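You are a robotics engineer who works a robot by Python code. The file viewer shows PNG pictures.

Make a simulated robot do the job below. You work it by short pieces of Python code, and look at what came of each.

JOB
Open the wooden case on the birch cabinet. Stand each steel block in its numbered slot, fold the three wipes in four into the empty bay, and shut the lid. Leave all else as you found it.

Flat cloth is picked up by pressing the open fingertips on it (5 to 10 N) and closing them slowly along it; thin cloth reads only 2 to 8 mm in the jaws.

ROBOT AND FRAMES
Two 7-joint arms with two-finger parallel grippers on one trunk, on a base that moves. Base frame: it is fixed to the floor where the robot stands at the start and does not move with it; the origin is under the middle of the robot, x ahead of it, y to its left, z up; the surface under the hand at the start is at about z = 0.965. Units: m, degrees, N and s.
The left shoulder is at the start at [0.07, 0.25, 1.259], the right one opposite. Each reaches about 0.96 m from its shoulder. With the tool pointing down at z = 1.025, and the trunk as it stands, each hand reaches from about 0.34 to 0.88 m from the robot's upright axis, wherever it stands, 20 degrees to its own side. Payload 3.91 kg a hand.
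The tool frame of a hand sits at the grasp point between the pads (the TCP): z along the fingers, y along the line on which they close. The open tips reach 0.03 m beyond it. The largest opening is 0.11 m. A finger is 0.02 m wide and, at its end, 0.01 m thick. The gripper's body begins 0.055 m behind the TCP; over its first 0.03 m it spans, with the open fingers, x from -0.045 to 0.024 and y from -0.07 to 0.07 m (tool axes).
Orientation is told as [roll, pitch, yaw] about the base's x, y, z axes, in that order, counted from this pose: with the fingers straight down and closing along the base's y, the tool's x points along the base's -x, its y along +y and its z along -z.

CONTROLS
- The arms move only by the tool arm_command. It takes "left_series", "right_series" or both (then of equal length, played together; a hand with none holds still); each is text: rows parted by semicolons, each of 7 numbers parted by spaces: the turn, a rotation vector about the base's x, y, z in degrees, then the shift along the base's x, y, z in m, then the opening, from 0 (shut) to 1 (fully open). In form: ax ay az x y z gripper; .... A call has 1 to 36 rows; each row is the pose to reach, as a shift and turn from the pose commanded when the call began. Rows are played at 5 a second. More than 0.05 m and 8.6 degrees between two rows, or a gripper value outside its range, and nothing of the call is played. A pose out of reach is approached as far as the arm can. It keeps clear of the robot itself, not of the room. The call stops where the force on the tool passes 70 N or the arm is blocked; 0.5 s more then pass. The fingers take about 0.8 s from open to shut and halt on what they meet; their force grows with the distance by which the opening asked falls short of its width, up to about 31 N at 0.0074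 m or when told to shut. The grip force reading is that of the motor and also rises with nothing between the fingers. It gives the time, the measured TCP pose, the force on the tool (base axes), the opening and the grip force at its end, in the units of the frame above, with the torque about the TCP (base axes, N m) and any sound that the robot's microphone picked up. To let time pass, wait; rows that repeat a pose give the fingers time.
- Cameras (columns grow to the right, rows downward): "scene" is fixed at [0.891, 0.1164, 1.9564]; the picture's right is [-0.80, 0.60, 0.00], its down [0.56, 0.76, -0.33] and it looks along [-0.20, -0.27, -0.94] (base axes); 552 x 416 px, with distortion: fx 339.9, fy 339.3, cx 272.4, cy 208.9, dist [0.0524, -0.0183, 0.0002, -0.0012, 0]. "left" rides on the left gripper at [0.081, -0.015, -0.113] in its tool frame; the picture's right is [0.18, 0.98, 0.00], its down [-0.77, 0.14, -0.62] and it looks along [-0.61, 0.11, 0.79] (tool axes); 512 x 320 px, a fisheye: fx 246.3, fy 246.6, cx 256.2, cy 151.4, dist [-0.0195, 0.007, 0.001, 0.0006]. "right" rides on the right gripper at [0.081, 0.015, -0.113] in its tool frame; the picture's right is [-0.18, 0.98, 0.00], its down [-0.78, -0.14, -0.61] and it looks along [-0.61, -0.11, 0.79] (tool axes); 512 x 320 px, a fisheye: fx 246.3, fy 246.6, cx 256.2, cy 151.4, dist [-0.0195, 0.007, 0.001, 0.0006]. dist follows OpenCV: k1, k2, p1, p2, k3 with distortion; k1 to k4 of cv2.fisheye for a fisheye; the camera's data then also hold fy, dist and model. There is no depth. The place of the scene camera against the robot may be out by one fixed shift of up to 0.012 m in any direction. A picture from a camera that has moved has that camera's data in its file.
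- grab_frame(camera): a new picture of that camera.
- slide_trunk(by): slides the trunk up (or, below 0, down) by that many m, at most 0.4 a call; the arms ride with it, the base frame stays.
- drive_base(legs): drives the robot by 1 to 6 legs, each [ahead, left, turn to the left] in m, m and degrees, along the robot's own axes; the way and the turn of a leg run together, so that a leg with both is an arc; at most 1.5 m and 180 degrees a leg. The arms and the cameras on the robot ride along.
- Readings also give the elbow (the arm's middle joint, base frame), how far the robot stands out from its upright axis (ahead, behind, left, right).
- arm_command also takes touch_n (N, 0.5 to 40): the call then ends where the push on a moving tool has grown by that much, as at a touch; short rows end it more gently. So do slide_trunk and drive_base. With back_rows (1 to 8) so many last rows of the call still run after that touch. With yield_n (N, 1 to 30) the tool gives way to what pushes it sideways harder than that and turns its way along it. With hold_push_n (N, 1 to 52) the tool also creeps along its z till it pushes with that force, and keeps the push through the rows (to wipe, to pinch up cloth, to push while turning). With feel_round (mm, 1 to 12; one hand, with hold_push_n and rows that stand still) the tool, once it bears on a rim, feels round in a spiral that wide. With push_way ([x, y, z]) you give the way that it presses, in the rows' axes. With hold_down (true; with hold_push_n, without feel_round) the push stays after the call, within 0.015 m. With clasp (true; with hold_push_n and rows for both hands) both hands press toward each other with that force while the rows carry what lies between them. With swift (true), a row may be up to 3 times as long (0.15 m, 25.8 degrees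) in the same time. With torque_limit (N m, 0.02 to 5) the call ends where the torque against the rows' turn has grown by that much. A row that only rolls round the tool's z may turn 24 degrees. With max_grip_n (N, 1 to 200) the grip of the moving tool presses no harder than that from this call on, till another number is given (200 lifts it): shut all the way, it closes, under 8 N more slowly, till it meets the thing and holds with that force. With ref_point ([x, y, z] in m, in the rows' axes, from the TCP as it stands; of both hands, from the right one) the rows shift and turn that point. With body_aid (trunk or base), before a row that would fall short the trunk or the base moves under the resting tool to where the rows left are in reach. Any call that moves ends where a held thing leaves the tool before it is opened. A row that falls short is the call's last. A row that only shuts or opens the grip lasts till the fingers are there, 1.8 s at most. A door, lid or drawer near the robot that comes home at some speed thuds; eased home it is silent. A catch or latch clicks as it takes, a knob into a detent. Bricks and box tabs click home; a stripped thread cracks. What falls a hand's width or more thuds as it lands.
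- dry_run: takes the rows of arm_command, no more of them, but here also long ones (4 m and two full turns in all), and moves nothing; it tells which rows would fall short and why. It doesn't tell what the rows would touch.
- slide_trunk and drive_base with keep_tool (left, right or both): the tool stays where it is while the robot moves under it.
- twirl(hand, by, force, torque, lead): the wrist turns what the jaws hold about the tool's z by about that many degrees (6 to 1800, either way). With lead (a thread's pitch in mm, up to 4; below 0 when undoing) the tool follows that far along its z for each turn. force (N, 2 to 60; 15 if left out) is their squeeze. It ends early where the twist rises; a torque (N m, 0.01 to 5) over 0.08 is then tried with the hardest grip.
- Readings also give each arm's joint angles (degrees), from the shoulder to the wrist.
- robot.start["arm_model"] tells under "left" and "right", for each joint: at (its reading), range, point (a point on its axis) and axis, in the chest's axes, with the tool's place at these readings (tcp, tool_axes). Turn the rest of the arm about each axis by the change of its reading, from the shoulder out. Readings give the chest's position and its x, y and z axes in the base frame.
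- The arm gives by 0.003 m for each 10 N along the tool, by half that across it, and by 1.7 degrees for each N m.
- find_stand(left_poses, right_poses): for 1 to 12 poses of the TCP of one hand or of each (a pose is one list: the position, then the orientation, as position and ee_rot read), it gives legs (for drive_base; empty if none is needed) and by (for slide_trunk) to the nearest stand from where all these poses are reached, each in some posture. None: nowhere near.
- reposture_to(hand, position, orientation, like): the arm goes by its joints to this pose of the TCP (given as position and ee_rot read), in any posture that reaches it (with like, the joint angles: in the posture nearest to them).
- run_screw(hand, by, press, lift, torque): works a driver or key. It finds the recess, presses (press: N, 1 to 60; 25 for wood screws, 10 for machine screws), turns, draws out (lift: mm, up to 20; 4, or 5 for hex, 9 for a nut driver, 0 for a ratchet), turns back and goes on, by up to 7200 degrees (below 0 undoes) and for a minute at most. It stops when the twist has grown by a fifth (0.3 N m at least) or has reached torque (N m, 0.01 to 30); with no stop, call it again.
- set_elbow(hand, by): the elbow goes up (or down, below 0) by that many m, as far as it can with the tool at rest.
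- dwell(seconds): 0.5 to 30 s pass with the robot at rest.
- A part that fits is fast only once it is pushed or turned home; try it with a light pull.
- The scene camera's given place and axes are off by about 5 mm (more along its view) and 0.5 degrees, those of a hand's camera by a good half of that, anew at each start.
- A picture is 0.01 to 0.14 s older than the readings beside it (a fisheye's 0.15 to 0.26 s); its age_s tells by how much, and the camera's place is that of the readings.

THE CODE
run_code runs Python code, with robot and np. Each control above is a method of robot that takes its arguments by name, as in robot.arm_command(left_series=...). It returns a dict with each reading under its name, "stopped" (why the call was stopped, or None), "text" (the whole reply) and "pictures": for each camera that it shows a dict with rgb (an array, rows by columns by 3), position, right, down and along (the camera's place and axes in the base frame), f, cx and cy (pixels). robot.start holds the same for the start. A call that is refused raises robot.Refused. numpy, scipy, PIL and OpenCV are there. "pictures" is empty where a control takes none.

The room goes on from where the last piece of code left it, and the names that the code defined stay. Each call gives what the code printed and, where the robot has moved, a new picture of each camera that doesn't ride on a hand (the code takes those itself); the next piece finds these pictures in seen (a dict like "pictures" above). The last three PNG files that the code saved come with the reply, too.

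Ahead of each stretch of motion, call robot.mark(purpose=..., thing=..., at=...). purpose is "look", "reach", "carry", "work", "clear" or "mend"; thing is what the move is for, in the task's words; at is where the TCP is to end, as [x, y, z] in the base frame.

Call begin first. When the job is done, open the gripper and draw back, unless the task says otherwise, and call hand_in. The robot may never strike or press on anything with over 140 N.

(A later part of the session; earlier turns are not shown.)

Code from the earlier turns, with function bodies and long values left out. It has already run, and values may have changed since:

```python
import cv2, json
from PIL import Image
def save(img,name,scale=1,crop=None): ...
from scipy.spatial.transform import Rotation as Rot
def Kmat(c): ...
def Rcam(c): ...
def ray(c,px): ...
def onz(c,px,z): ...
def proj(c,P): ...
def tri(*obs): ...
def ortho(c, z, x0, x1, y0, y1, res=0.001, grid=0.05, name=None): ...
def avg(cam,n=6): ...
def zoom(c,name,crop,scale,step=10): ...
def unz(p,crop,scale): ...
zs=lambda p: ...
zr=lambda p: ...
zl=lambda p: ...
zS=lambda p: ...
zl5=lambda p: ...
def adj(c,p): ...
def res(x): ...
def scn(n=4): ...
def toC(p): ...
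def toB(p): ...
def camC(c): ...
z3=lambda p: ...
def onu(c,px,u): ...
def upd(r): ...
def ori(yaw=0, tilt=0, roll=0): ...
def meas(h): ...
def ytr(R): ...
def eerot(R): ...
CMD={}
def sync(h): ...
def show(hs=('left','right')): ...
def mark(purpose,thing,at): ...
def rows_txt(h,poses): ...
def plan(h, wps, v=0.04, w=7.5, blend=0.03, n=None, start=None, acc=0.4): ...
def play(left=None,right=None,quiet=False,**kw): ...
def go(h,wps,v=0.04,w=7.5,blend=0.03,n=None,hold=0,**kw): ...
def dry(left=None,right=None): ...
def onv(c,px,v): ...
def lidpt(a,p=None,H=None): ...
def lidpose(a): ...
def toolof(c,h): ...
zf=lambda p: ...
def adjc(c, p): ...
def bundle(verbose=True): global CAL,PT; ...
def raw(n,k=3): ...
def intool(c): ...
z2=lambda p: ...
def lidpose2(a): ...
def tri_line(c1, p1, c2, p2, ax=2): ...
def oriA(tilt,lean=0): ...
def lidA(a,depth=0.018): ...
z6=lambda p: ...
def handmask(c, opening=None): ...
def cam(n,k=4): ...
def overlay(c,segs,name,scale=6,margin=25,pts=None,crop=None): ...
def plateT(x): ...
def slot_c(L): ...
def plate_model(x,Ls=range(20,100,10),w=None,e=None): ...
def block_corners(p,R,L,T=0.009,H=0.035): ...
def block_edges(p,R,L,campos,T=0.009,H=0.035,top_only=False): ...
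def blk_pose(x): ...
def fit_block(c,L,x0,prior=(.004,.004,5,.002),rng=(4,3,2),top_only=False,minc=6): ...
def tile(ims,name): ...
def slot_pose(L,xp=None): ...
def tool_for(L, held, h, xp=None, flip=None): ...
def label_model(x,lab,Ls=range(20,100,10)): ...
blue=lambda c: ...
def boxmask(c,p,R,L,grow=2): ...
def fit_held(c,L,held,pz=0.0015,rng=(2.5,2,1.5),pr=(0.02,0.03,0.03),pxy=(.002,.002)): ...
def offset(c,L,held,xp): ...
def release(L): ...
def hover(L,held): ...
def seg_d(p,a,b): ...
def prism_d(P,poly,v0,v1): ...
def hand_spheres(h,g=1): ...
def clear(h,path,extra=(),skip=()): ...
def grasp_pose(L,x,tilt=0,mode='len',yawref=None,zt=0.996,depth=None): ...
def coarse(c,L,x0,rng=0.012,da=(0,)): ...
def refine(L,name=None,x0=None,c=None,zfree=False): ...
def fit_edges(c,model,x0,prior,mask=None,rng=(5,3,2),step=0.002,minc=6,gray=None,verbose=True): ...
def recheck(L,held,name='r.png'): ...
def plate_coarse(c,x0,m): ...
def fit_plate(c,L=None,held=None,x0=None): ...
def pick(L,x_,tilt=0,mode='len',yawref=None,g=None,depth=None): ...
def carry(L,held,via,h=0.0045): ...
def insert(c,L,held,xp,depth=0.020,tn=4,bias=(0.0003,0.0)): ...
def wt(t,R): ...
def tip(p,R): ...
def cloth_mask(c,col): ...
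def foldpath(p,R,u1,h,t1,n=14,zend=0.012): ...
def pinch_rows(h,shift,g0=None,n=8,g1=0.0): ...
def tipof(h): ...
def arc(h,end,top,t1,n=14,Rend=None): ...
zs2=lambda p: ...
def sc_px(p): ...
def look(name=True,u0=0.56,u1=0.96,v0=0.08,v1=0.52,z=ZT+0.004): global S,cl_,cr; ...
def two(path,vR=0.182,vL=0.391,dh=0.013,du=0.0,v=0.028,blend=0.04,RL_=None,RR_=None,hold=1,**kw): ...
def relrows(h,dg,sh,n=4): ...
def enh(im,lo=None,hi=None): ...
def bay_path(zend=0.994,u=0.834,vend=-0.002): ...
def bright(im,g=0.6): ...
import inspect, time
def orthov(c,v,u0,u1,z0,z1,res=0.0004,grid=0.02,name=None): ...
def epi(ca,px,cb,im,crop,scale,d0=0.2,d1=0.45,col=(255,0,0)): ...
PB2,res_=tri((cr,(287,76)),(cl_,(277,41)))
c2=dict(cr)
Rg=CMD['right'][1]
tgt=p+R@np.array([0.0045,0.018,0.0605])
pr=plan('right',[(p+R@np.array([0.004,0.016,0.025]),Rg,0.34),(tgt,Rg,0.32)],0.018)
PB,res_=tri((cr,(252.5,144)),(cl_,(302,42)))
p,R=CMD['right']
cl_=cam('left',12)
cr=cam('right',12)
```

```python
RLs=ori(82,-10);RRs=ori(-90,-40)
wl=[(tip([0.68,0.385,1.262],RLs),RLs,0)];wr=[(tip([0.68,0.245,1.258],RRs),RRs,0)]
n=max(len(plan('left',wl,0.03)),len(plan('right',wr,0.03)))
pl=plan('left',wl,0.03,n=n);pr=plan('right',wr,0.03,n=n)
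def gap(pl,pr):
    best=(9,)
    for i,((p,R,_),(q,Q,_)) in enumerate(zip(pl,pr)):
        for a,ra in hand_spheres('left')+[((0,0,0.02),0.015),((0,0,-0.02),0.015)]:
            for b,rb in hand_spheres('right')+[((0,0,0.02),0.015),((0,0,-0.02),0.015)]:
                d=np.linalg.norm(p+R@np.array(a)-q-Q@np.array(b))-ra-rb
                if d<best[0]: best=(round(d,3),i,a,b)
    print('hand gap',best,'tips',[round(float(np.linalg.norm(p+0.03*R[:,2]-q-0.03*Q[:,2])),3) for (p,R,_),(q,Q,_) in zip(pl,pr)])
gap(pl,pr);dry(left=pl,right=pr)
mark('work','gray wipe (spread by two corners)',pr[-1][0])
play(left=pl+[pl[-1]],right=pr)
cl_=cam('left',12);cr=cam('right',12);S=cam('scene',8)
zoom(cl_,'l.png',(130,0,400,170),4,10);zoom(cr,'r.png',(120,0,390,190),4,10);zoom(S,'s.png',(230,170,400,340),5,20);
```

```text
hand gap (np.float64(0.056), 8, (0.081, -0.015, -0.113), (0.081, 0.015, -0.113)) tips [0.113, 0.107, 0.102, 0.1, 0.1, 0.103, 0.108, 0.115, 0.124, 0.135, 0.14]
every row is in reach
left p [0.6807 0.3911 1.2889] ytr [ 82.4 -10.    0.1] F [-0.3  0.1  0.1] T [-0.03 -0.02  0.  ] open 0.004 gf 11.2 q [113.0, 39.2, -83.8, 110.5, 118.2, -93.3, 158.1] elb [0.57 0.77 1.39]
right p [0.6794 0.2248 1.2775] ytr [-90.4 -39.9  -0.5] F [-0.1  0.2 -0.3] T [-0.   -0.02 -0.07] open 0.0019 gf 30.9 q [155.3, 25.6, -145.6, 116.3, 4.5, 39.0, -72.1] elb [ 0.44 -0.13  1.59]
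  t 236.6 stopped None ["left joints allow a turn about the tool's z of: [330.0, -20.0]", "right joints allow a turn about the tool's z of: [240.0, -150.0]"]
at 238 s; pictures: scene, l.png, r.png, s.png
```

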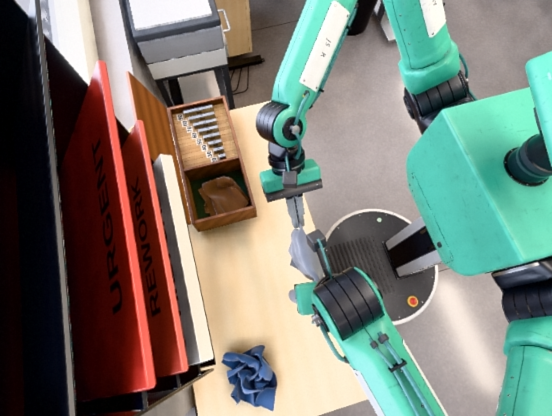

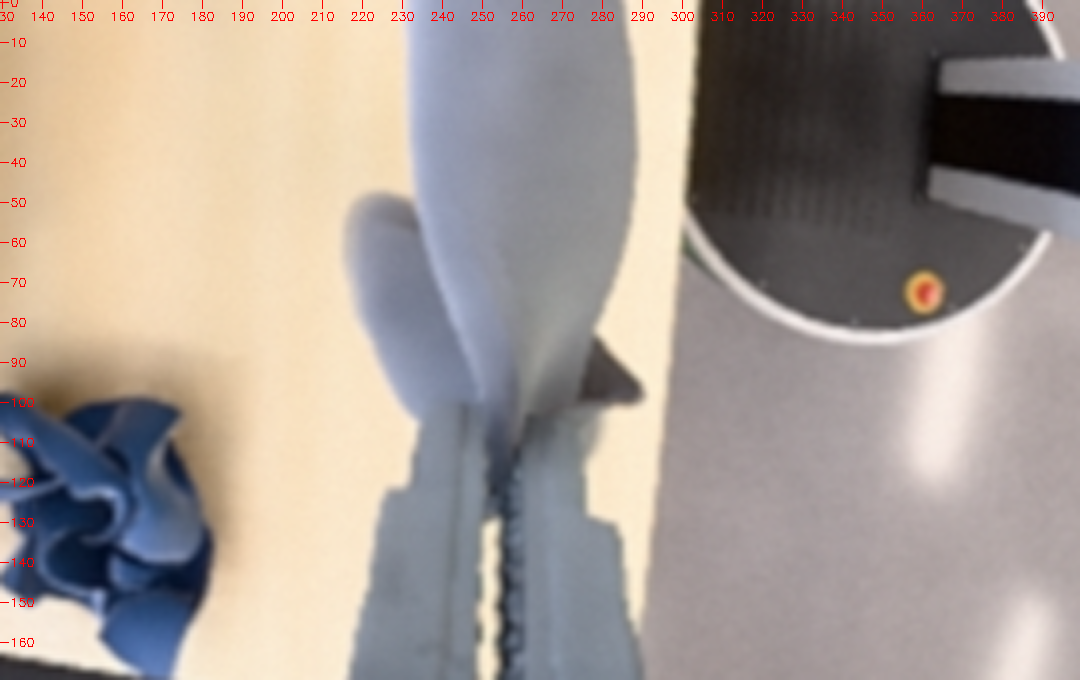

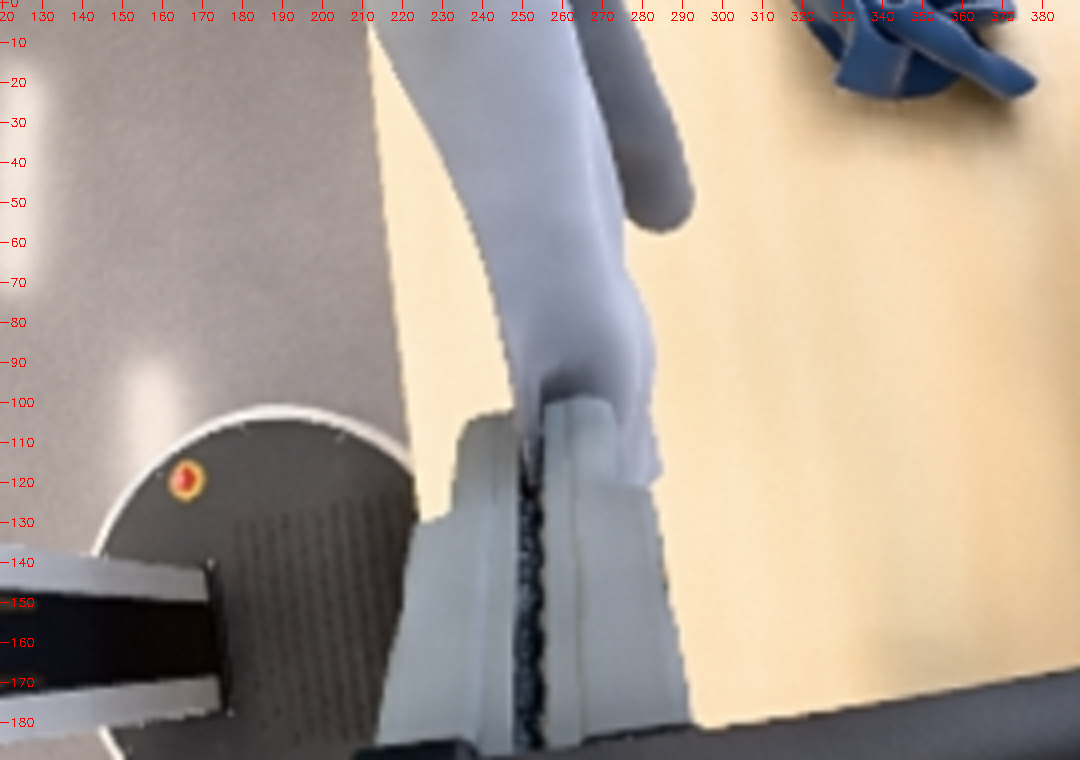

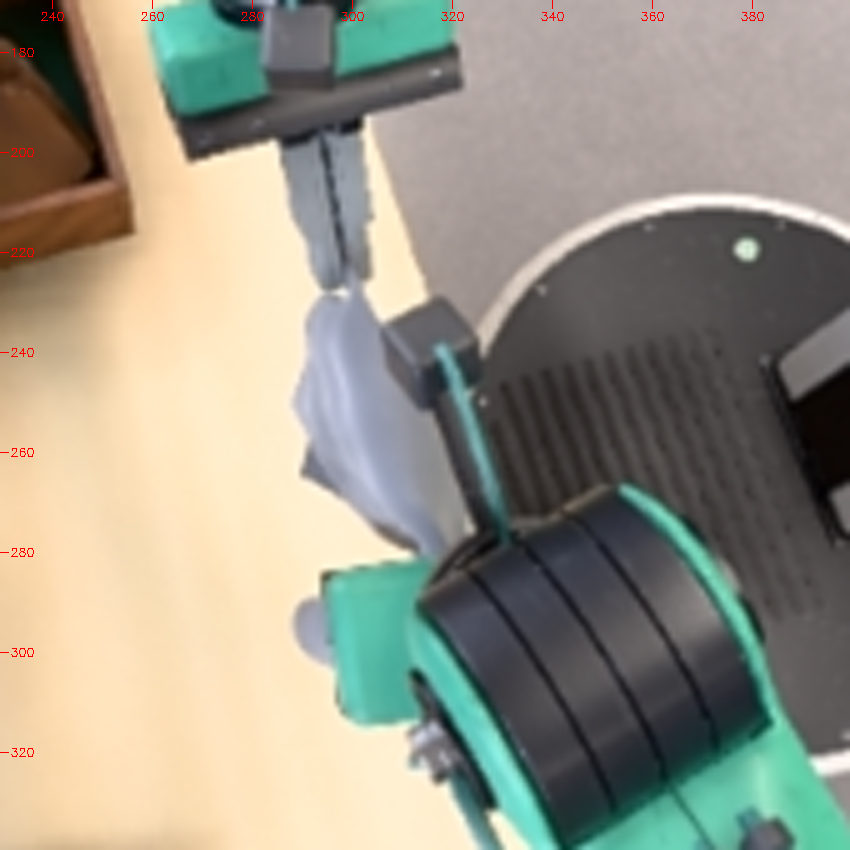

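```python
RRs2=ori(-90,-28)
pr=plan('right',[(tip([0.68,0.170,1.258],RRs2),RRs2,0)],0.008)
mark('work','gray wipe (spread by two corners)',pr[-1][0])
play(right=pr,touch_n=3)
show(('left',))
print(np.linalg.norm(tipof('left')-tipof('right')))
cl_=cam('left',12);cr=cam('right',12);S=cam('scene',8)
zoom(cl_,'l.png',(130,0,400,170),4,10);zoom(cr,'r.png',(120,0,390,190),4,10);zoom(S,'s.png',(230,170,400,340),5,20);
```

```text
right p [0.6792 0.2081 1.2784] ytr [-90.  -36.5  -0.3] F [-0.2  2.6 -0.5] T [-0.03 -0.01 -0.04] open 0.0019 gf 30.7 q [155.7, 27.4, -145.0, 115.9, -2.7, 41.9, -66.7] elb [ 0.43 -0.14  1.58]
  t 239.7 stopped stopped in row 4 (right hand): the force on the tool changed by as much as was asked; the commanded pose now lies on the row's line, as far along as the tool got ["right joints allow a turn about the tool's z of: [240.0, -150.0]", "stopped in row 4 (right hand): the force on the tool changed by as much as was asked; the commanded pose now lies on the row's line, as far along as the tool got"]
left p [0.6809 0.3913 1.2886] ytr [ 82.4 -10.1   0.1] F [-0.3 -2.3  0.4] T [-0.07 -0.03  0.01] open 0.004 gf 10.9 q [112.9, 39.2, -83.7, 110.5, 118.2, -93.2, 158.1] elb [0.57 0.77 1.39]
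  t 239.7 stopped stopped in row 4 (right hand): the force on the tool changed by as much as was asked; the commanded pose now lies on the row's line, as far along as the tool got ["right joints allow a turn about the tool's z of: [240.0, -150.0]", "stopped in row 4 (right hand): the force on the tool changed by as much as was asked; the commanded pose now lies on the row's line, as far along as the tool got"]
0.1592723364054658
at 241 s; pictures: scene, l.png, r.png, s.png
```

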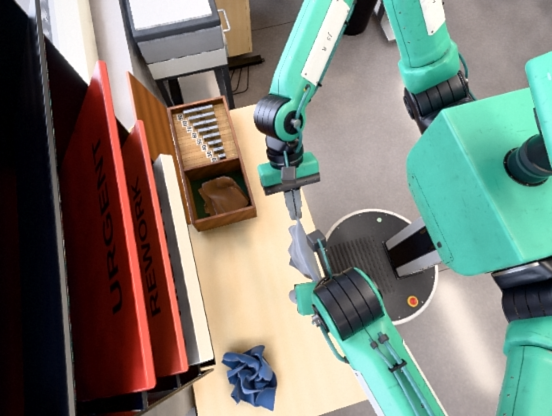

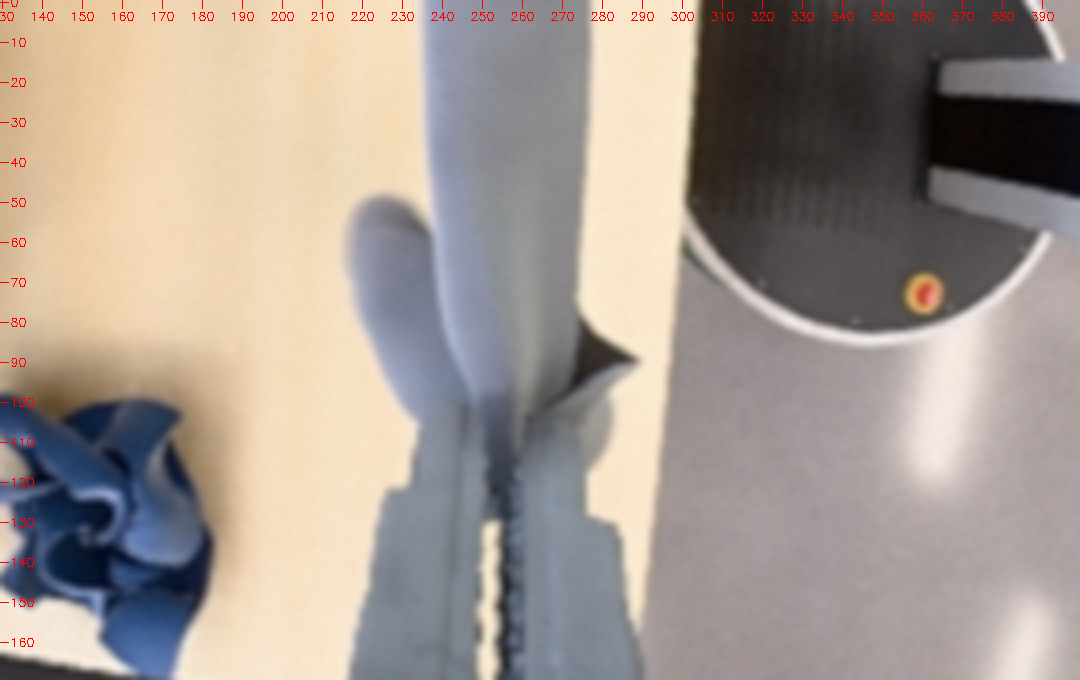

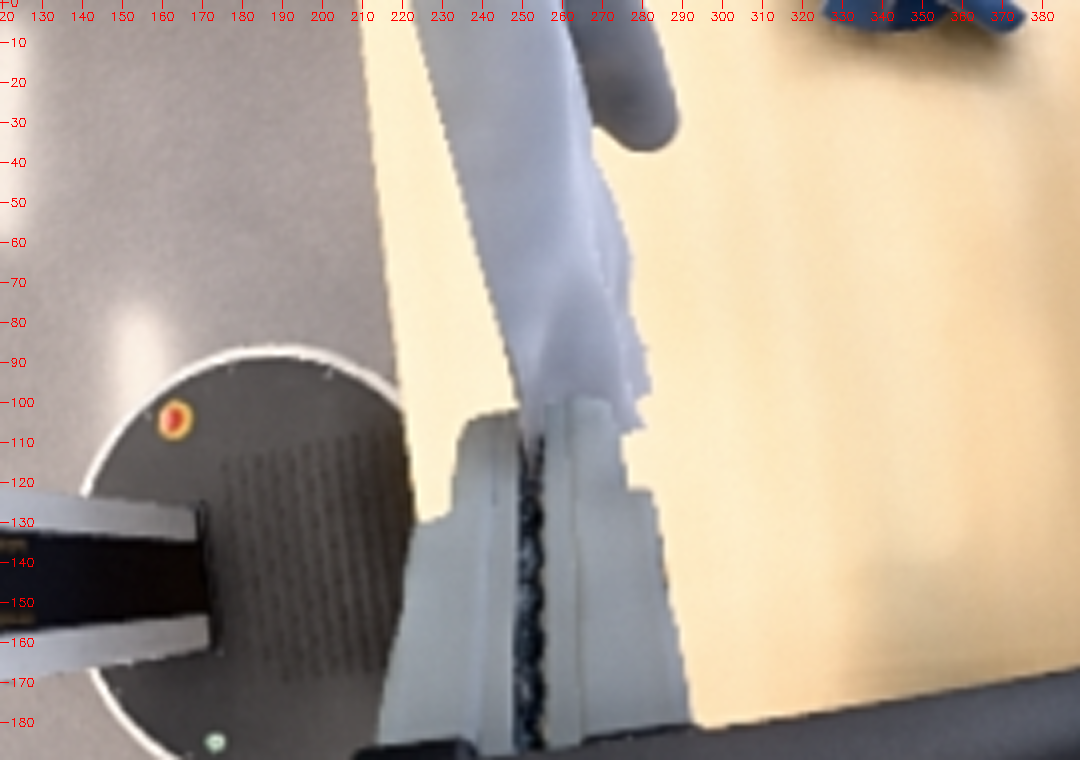

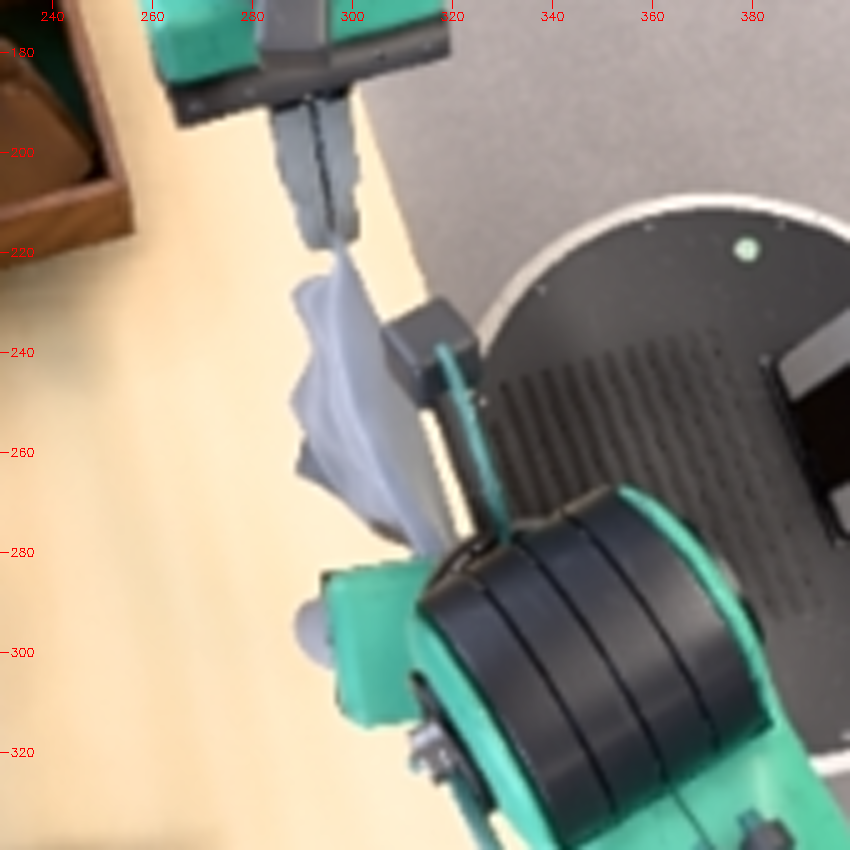

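```python
am=robot.start['arm_model']
for h in ('left','right'):
    J=am[h]['joints'] if 'joints' in am[h] else am[h]
    print(h,[j['range'] for j in J] if isinstance(J,list) else J)
RRh=ori(-90,-8);RLw=ori(85,-85)
pl0=tipof('left')
wl=[(tip(pl0+[0,-0.004,0],CMD['left'][1]),CMD['left'][1],0.25),(tip([0.68,0.44,1.25],ori(83,-35)),ori(83,-35),0.36),(tip([0.68,0.44,1.17],RLw),RLw,0.36)]
wr=[(CMD['right'][0],CMD['right'][1],0,0.03),(tip([0.68,0.24,1.31],RRh),RRh,0)]
pl=plan('left',wl,0.03);pr=plan('right',wr[1:],0.03,n=len(pl)-4);pr=[(CMD['right'][0],CMD['right'][1],0)]*3+pr+[pr[-1]]
gap(pl,pr);dry(left=pl,right=pr);clear('left',pl);clear('right',pr)
```

```text
left {'at': [92.76, 30.27, -84.73, 80.01, 91.08, -96.98, 50.22], 'range': [[-66.0, 170.0], [-23.0, 147.0], [-147.0, 147.0], [2.0, 144.0], [-164.0, 164.0], [-115.0, 115.0], [-172.0, 172.0]], 'point': [[0.0647, 0.1754, 0.0005], [0.0647, 0.251, 0.0004], [0.1682, 0.3115, 0.0058], [0.4196, 0.4355, 0.0207], [0.5105, 0.3585, 0.0359], [0.6712, 0.1674, 0.0673], [0.6715, 0.1674, 0.0123]], 'axis': [[0.0, -1.0, 0.0008], [-0.0523, 0.0008, 0.9986], [-0.8625, -0.5041, -0.0448], [0.0984, -0.0802, -0.9919], [-0.6386, 0.7594, -0.1247], [-0.7649, -0.6441, -0.0048], [-0.0057, -0.0007, 1.0]], 'slides': [False, False, False, False, False, False, False], 'tcp': [0.6723, 0.1675, -0.1227], 'tool_axes': [[-1.0, -0.0055, -0.0057], [-0.0055, 1.0, 0.0007], [0.0057, 0.0007, -1.0]]}
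right {'at': [118.41, 60.45, -103.85, 100.23, -74.83, 98.33, -140.65], 'range': [[-66.0, 170.0], [-23.0, 147.0], [-147.0, 147.0], [2.0, 144.0], [-164.0, 164.0], [-115.0, 115.0], [-172.0, 172.0]], 'point': [[0.0647, -0.1734, 0.0007], [0.0647, -0.249, 0.0008], [0.1167, -0.3534, 0.0293], [0.255, -0.5873, 0.0996], [0.3572, -0.5286, 0.1226], [0.5498, -0.3711, 0.1602], [0.5503, -0.3714, 0.1052]], 'axis': [[0.0, -1.0, 0.0008], [0.4795, -0.0007, -0.8775], [0.4328, -0.8697, 0.2372], [-0.2828, 0.1188, 0.9518], [0.7655, 0.6259, 0.1493], [-0.6318, 0.775, -0.0095], [0.0094, -0.0045, -0.9999]], 'slides': [False, False, False, False, False, False, False], 'tcp': [0.5515, -0.372, -0.0298], 'tool_axes': [[-1.0, 0.0028, -0.0095], [0.0028, 1.0, -0.0045], [0.0094, -0.0045, -0.9999]]}
hand gap (np.float64(0.065), 0, (0.081, -0.015, -0.113), (0.081, 0.015, -0.113)) tips [0.158, 0.165, 0.177, 0.192, 0.203, 0.208, 0.211, 0.214, 0.219, 0.225, 0.234, 0.241, 0.244]
every row is in reach
left 13 rows; clearance {}
right 13 rows; clearance {}
at 241 s; pictures: scene
```

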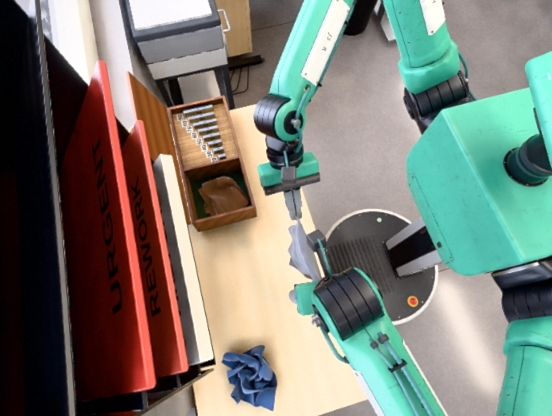

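```python
p0,R0l=CMD['left']
pre=[(p0+[0,-0.003,0],R0l,0.15),(p0+[0,-0.006,0],R0l,0.3),(p0+[0,-0.006,0.003],R0l,0.36)]
pl=pre+plan('left',wl[1:],0.03,start=pre[-1])
pr=plan('right',wr[1:],0.03,n=len(pl)-5);pr=[(CMD['right'][0],CMD['right'][1],0)]*3+pr+[pr[-1]]*2
mark('mend','gray wipe (take the pleated corner afresh)',pl[-1][0])
play(left=pl+[pl[-1]]*2,right=pr)
cl_=cam('left',12);cr=cam('right',12);S=cam('scene',8)
zoom(cl_,'l.png',(130,0,400,190),5,10);zoom(cr,'r.png',(120,0,390,190),4,10);zoom(S,'s.png',(230,170,400,340),5,20);
```

```text
left p [0.6816 0.4704 1.1691] ytr [ 88.8 -85.1   3.7] F [0.3 0.  0.3] T [ 0.05 -0.01 -0.01] open 0.04 gf 0.1 q [59.1, 69.8, -65.2, 115.5, 162.2, -51.5, 94.5] elb [0.41 0.9  1.19]
right p [0.6805 0.2343 1.3399] ytr [-90.   -8.3  -0.1] F [-0.1 -0.3 -0.1] T [ 0.03 -0.03 -0.04] open 0.0019 gf 31.0 q [157.3, 15.4, -134.1, 102.1, -21.9, 67.5, -42.5] elb [ 0.43 -0.06  1.62]
  t 245.6 stopped None ["left joints allow a turn about the tool's z of: [310.0, -70.0]", "right joints allow a turn about the tool's z of: [220.0, -160.0]"]
at 251 s; pictures: scene, l.png, r.png, s.png
```

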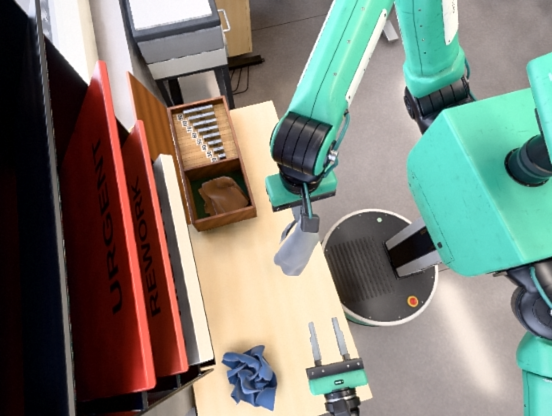

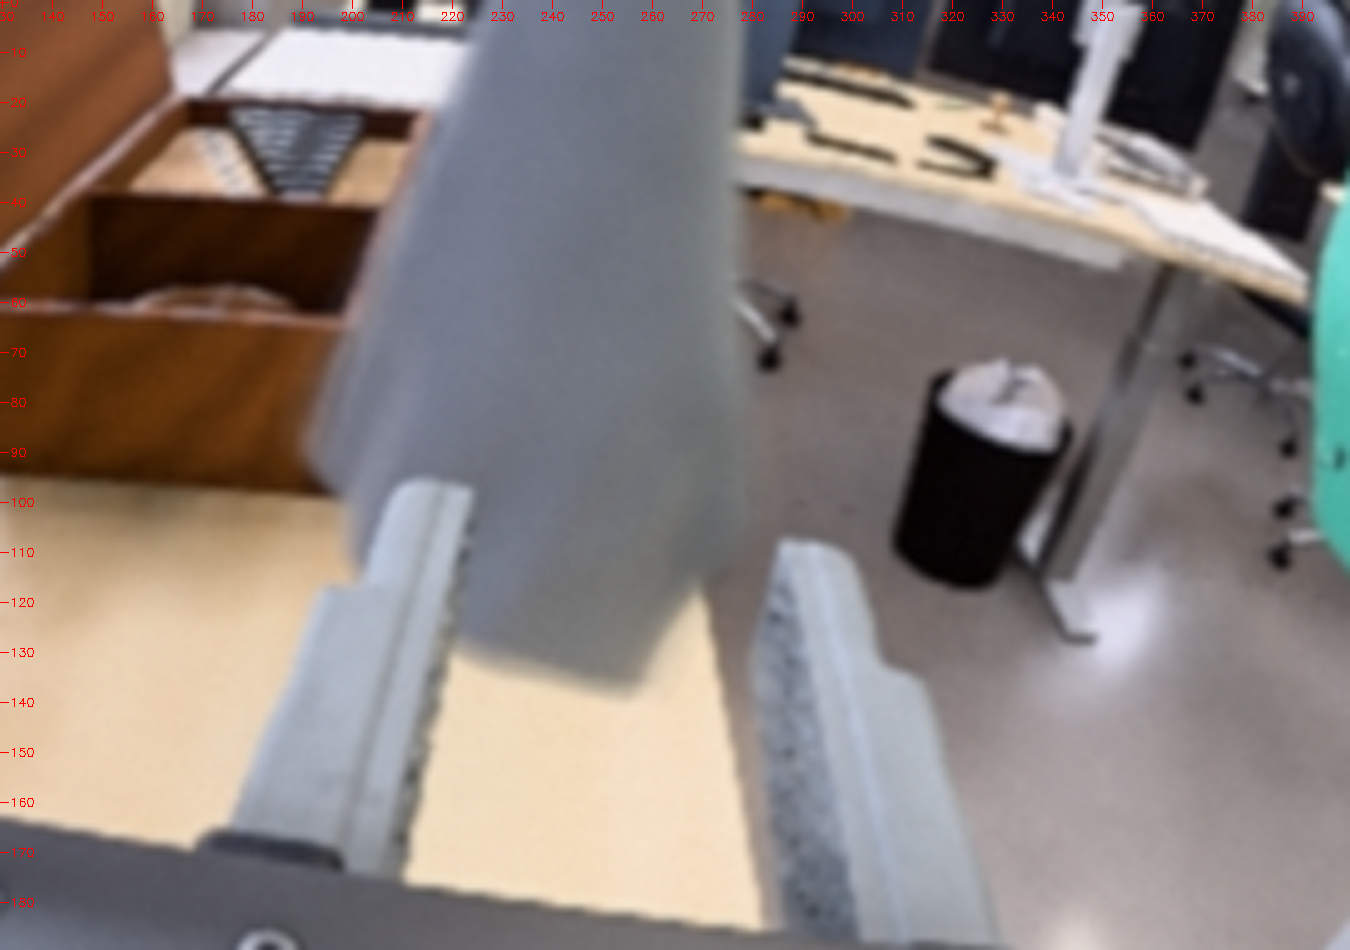

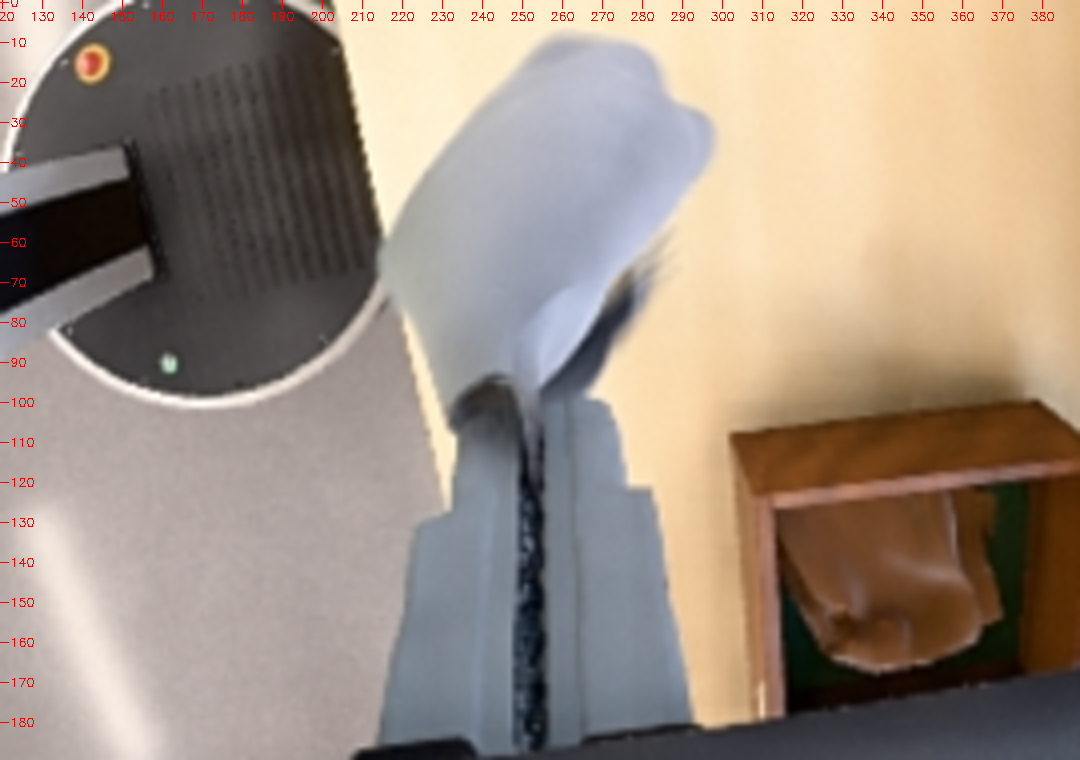

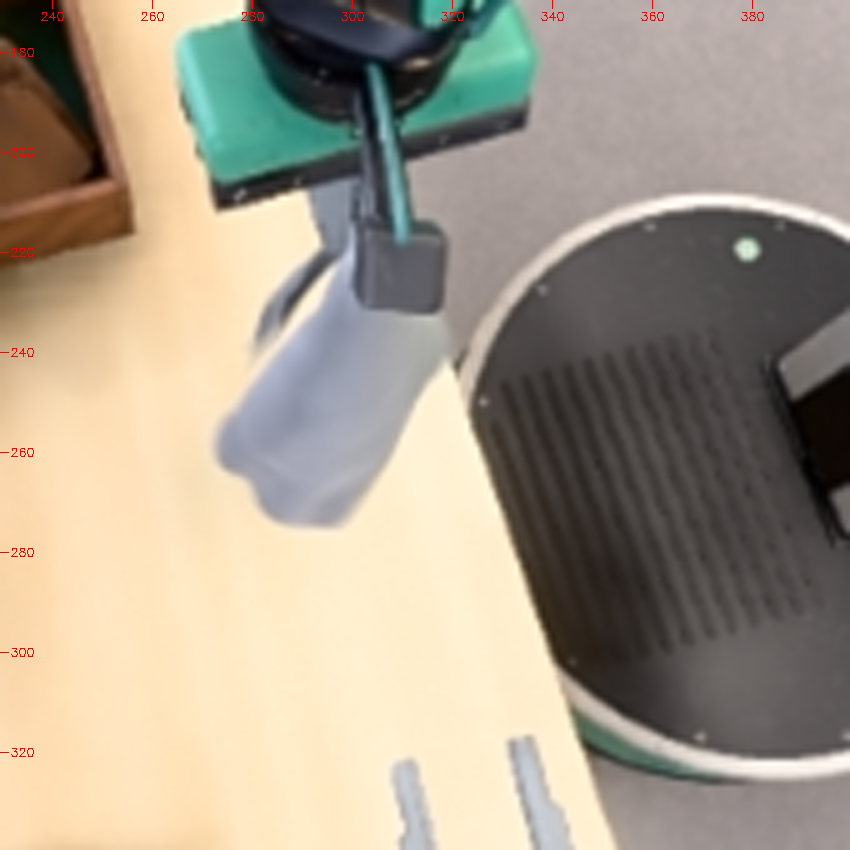

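```python
a=cam('left',1);time.sleep(1.0)
cl_=cam('left',6);cr=cam('right',6);S=cam('scene',6)
c2=dict(cl_);c2['rgb']=enh(np.asarray(cl_['rgb']),40,190)
zoom(c2,'l.png',(160,0,330,170),6,10);zoom(cr,'r.png',(180,0,330,140),6,10);
orthov(c2,0.28,0.58,0.82,0.94,1.28,res=0.0004,name='s.png');
```

```text
at 251 s; pictures: l.png, r.png, s.png
```

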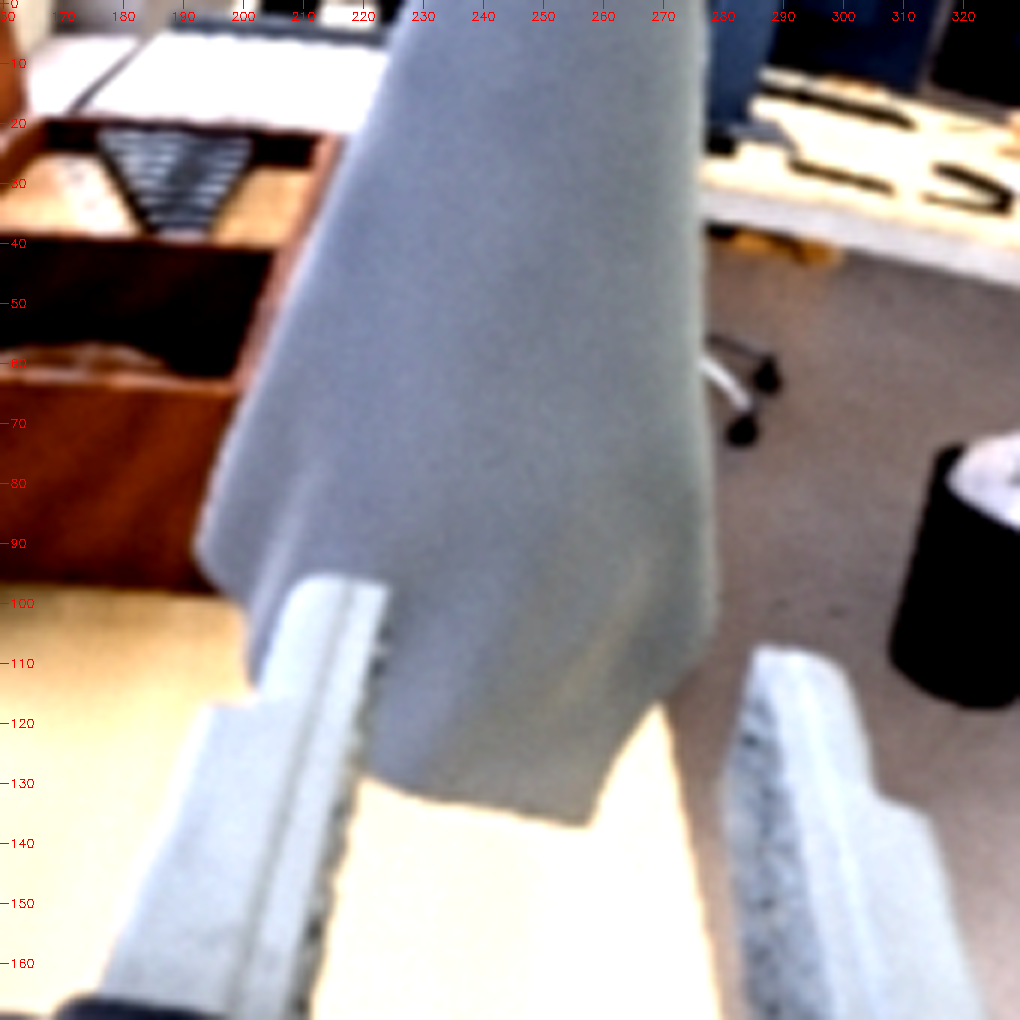

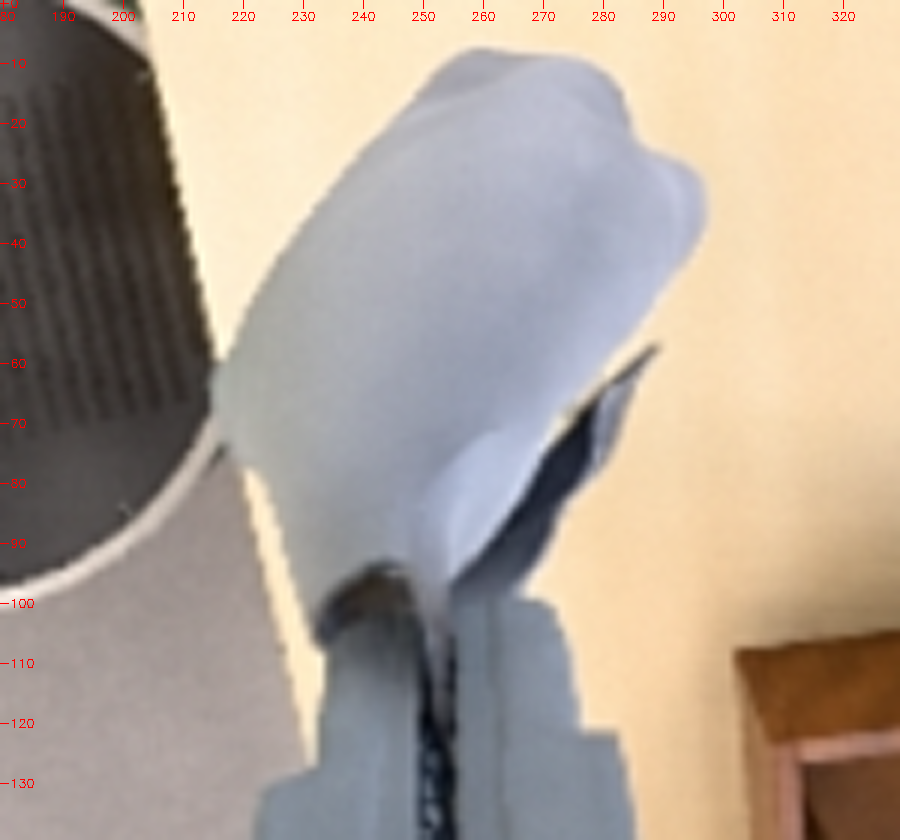

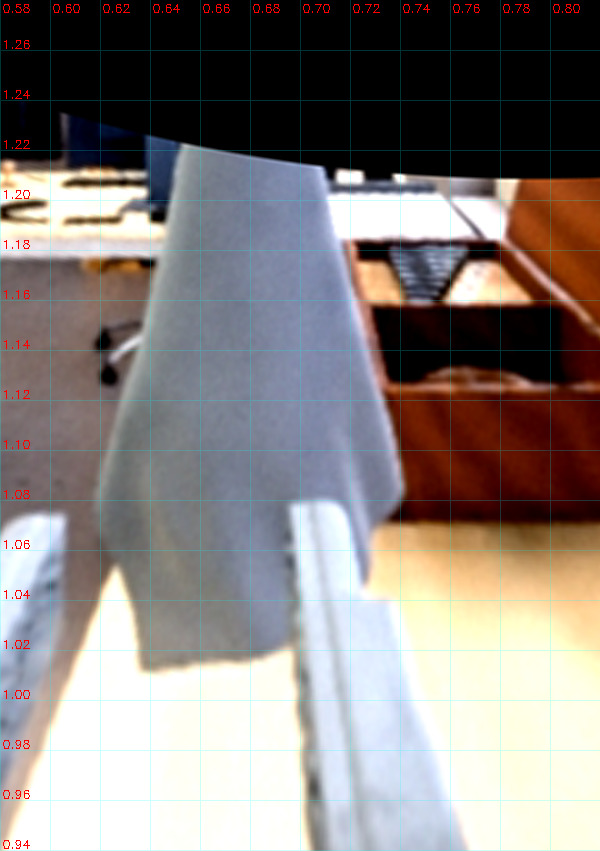

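```python
cr=cam('right',16);S=cam('scene',16)
c2=dict(cr);c2['rgb']=enh(np.asarray(cr['rgb']),40,235)
zoom(c2,'r.png',(200,30,305,125),10,10)
c4=dict(S);c4['rgb']=enh(np.asarray(S['rgb']),40,245)
crop2=(265,205,335,285);im2=zoom(c4,None,crop2,12,10)
def epi(ca,px,cb,im,crop,scale,d0=0.2,d1=0.45,col=(255,0,0),ax=2):
    d=ray(ca,px);ds=np.arange(d0,d1,0.02)
    P=np.array(ca['position'])+ds[:,None]*d
    q=(proj(cb,P)-crop[:2]+0.5)*scale
    for k in range(len(q)-1): cv2.line(im,tuple(q[k].astype(int)),tuple(q[k+1].astype(int)),col,1)
    for k in range(0,len(q),2): cv2.putText(im,'%.2f'%P[k,ax],tuple(q[k].astype(int)),0,0.4,col,1)
pB=tipof('right')
for px,col in [((289,57),(255,0,0)),((215.5,75.5),(0,150,0))]:
    epi(cr,px,S,im2,crop2,12,0.24,0.48,col)
    for t in (0.30,0.34,0.38,0.40):
        P=np.array(cr['position'])+ray(cr,px)*t;print(px,P.round(3),np.linalg.norm(P-pB).round(3),proj(cl_,P).round(0))
Image.fromarray(im2).save('s.png')
```

```text
(289, 57) [0.718 0.249 1.16 ] 0.155 [216.  34.]
(289, 57) [0.722 0.243 1.12 ] 0.194 [211.  58.]
(289, 57) [0.725 0.237 1.081] 0.233 [207.  80.]
(289, 57) [0.727 0.235 1.061] 0.253 [205.  90.]
(215.5, 75.5) [0.629 0.243 1.167] 0.152 [282.  37.]
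(215.5, 75.5) [0.62  0.237 1.129] 0.191 [281.  60.]
(215.5, 75.5) [0.611 0.23  1.09 ] 0.231 [280.  81.]
(215.5, 75.5) [0.607 0.227 1.071] 0.25 [280.  91.]
at 251 s; pictures: r.png, s.png
```

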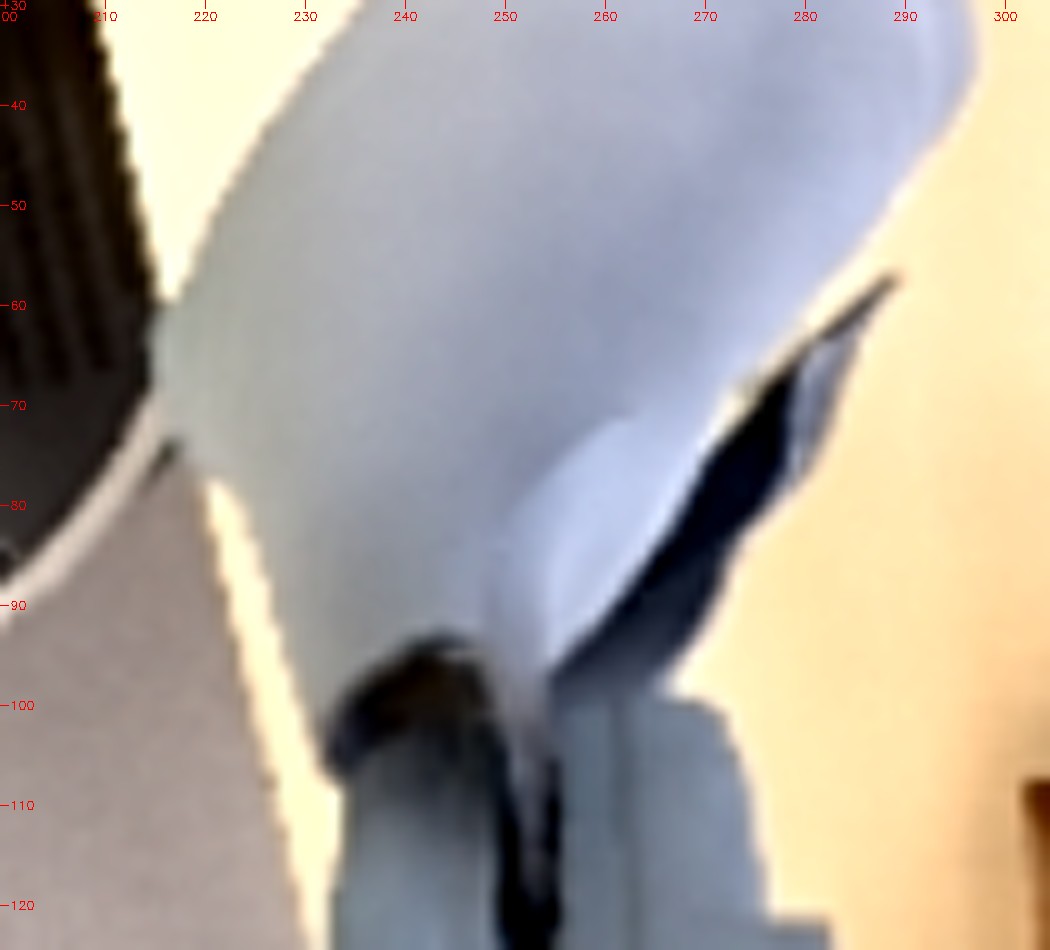

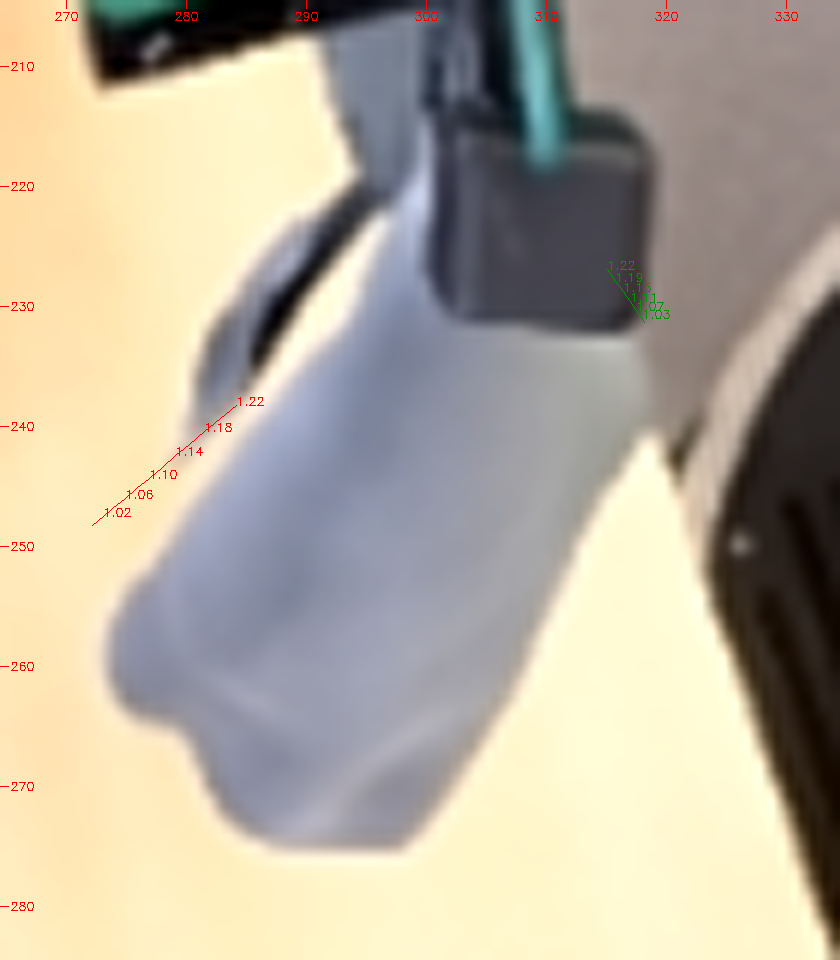

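```python
wr=[]
for s in np.linspace(0,1,7)[1:]:
    yw=-90-165*s
    # finger direction leans steadily toward +v
    lean=8+(42-8)*s;az=np.radians(90+15*s)
    zt=np.array([np.sin(np.radians(lean))*np.cos(az),np.sin(np.radians(lean))*np.sin(az),-np.cos(np.radians(lean))])
    ax=np.cross([0,0,-1],zt);Rl=Rot.from_rotvec(ax/np.linalg.norm(ax)*np.radians(lean)).as_matrix()
    R=Rl@ori(yw)
    wr.append((tip([0.68,0.24,1.312],R),R,0))
print(ytr(wr[-1][1]))
pr=plan('right',wr,0.03,w=8.0,blend=0)
dry(right=pr);clear('right',pr);gap([(CMD['left'][0],CMD['left'][1],0.36)]*len(pr),pr)
```

```text
[105.  42.   0.]
every row is in reach
right 23 rows; clearance {}
hand gap (np.float64(0.229), 0, (0, 0, 0.02), (0, 0, 0.02)) tips [0.244, 0.245, 0.245, 0.245, 0.245, 0.245, 0.245, 0.245, 0.245, 0.245, 0.245, 0.245, 0.245, 0.245, 0.245, 0.245, 0.245, 0.245, 0.245, 0.245, 0.245, 0.245, 0.245]
at 251 s; pictures: scene
```

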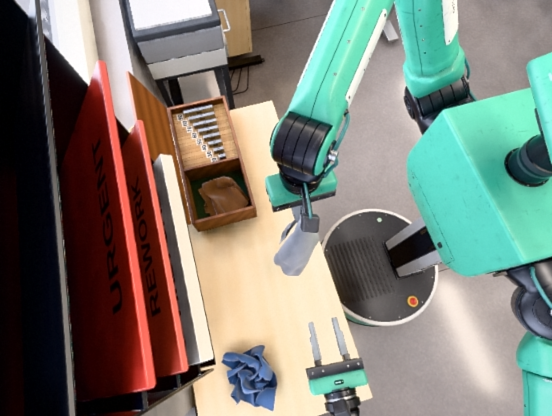

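```python
mark('work','gray wipe (unwind and present the corner)',pr[-1][0])
play(right=pr+[pr[-1]]*2)
time.sleep(2.5)
cl_=cam('left',6);cr=cam('right',6);S=cam('scene',6)
c2=dict(cl_);c2['rgb']=enh(np.asarray(cl_['rgb']),30,190)
zoom(c2,'l.png',(160,0,330,170),6,10);zoom(cr,'r.png',(130,0,380,160),4,10);zoom(S,'s.png',(240,180,360,300),8,10);
```

```text
right p [0.6862 0.219  1.3342] ytr [105.   42.1   0.1] F [-0.1  0.4 -0.3] T [-0.03 -0.03  0.02] open 0.0019 gf 31.2 q [143.8, 35.1, -126.9, 105.9, -11.1, 58.1, 113.3] elb [ 0.48 -0.19  1.53]
  t 255.7 stopped None ["right joints allow a turn about the tool's z of: [80.0, -330.0]"]
at 261 s; pictures: scene, l.png, r.png, s.png
```

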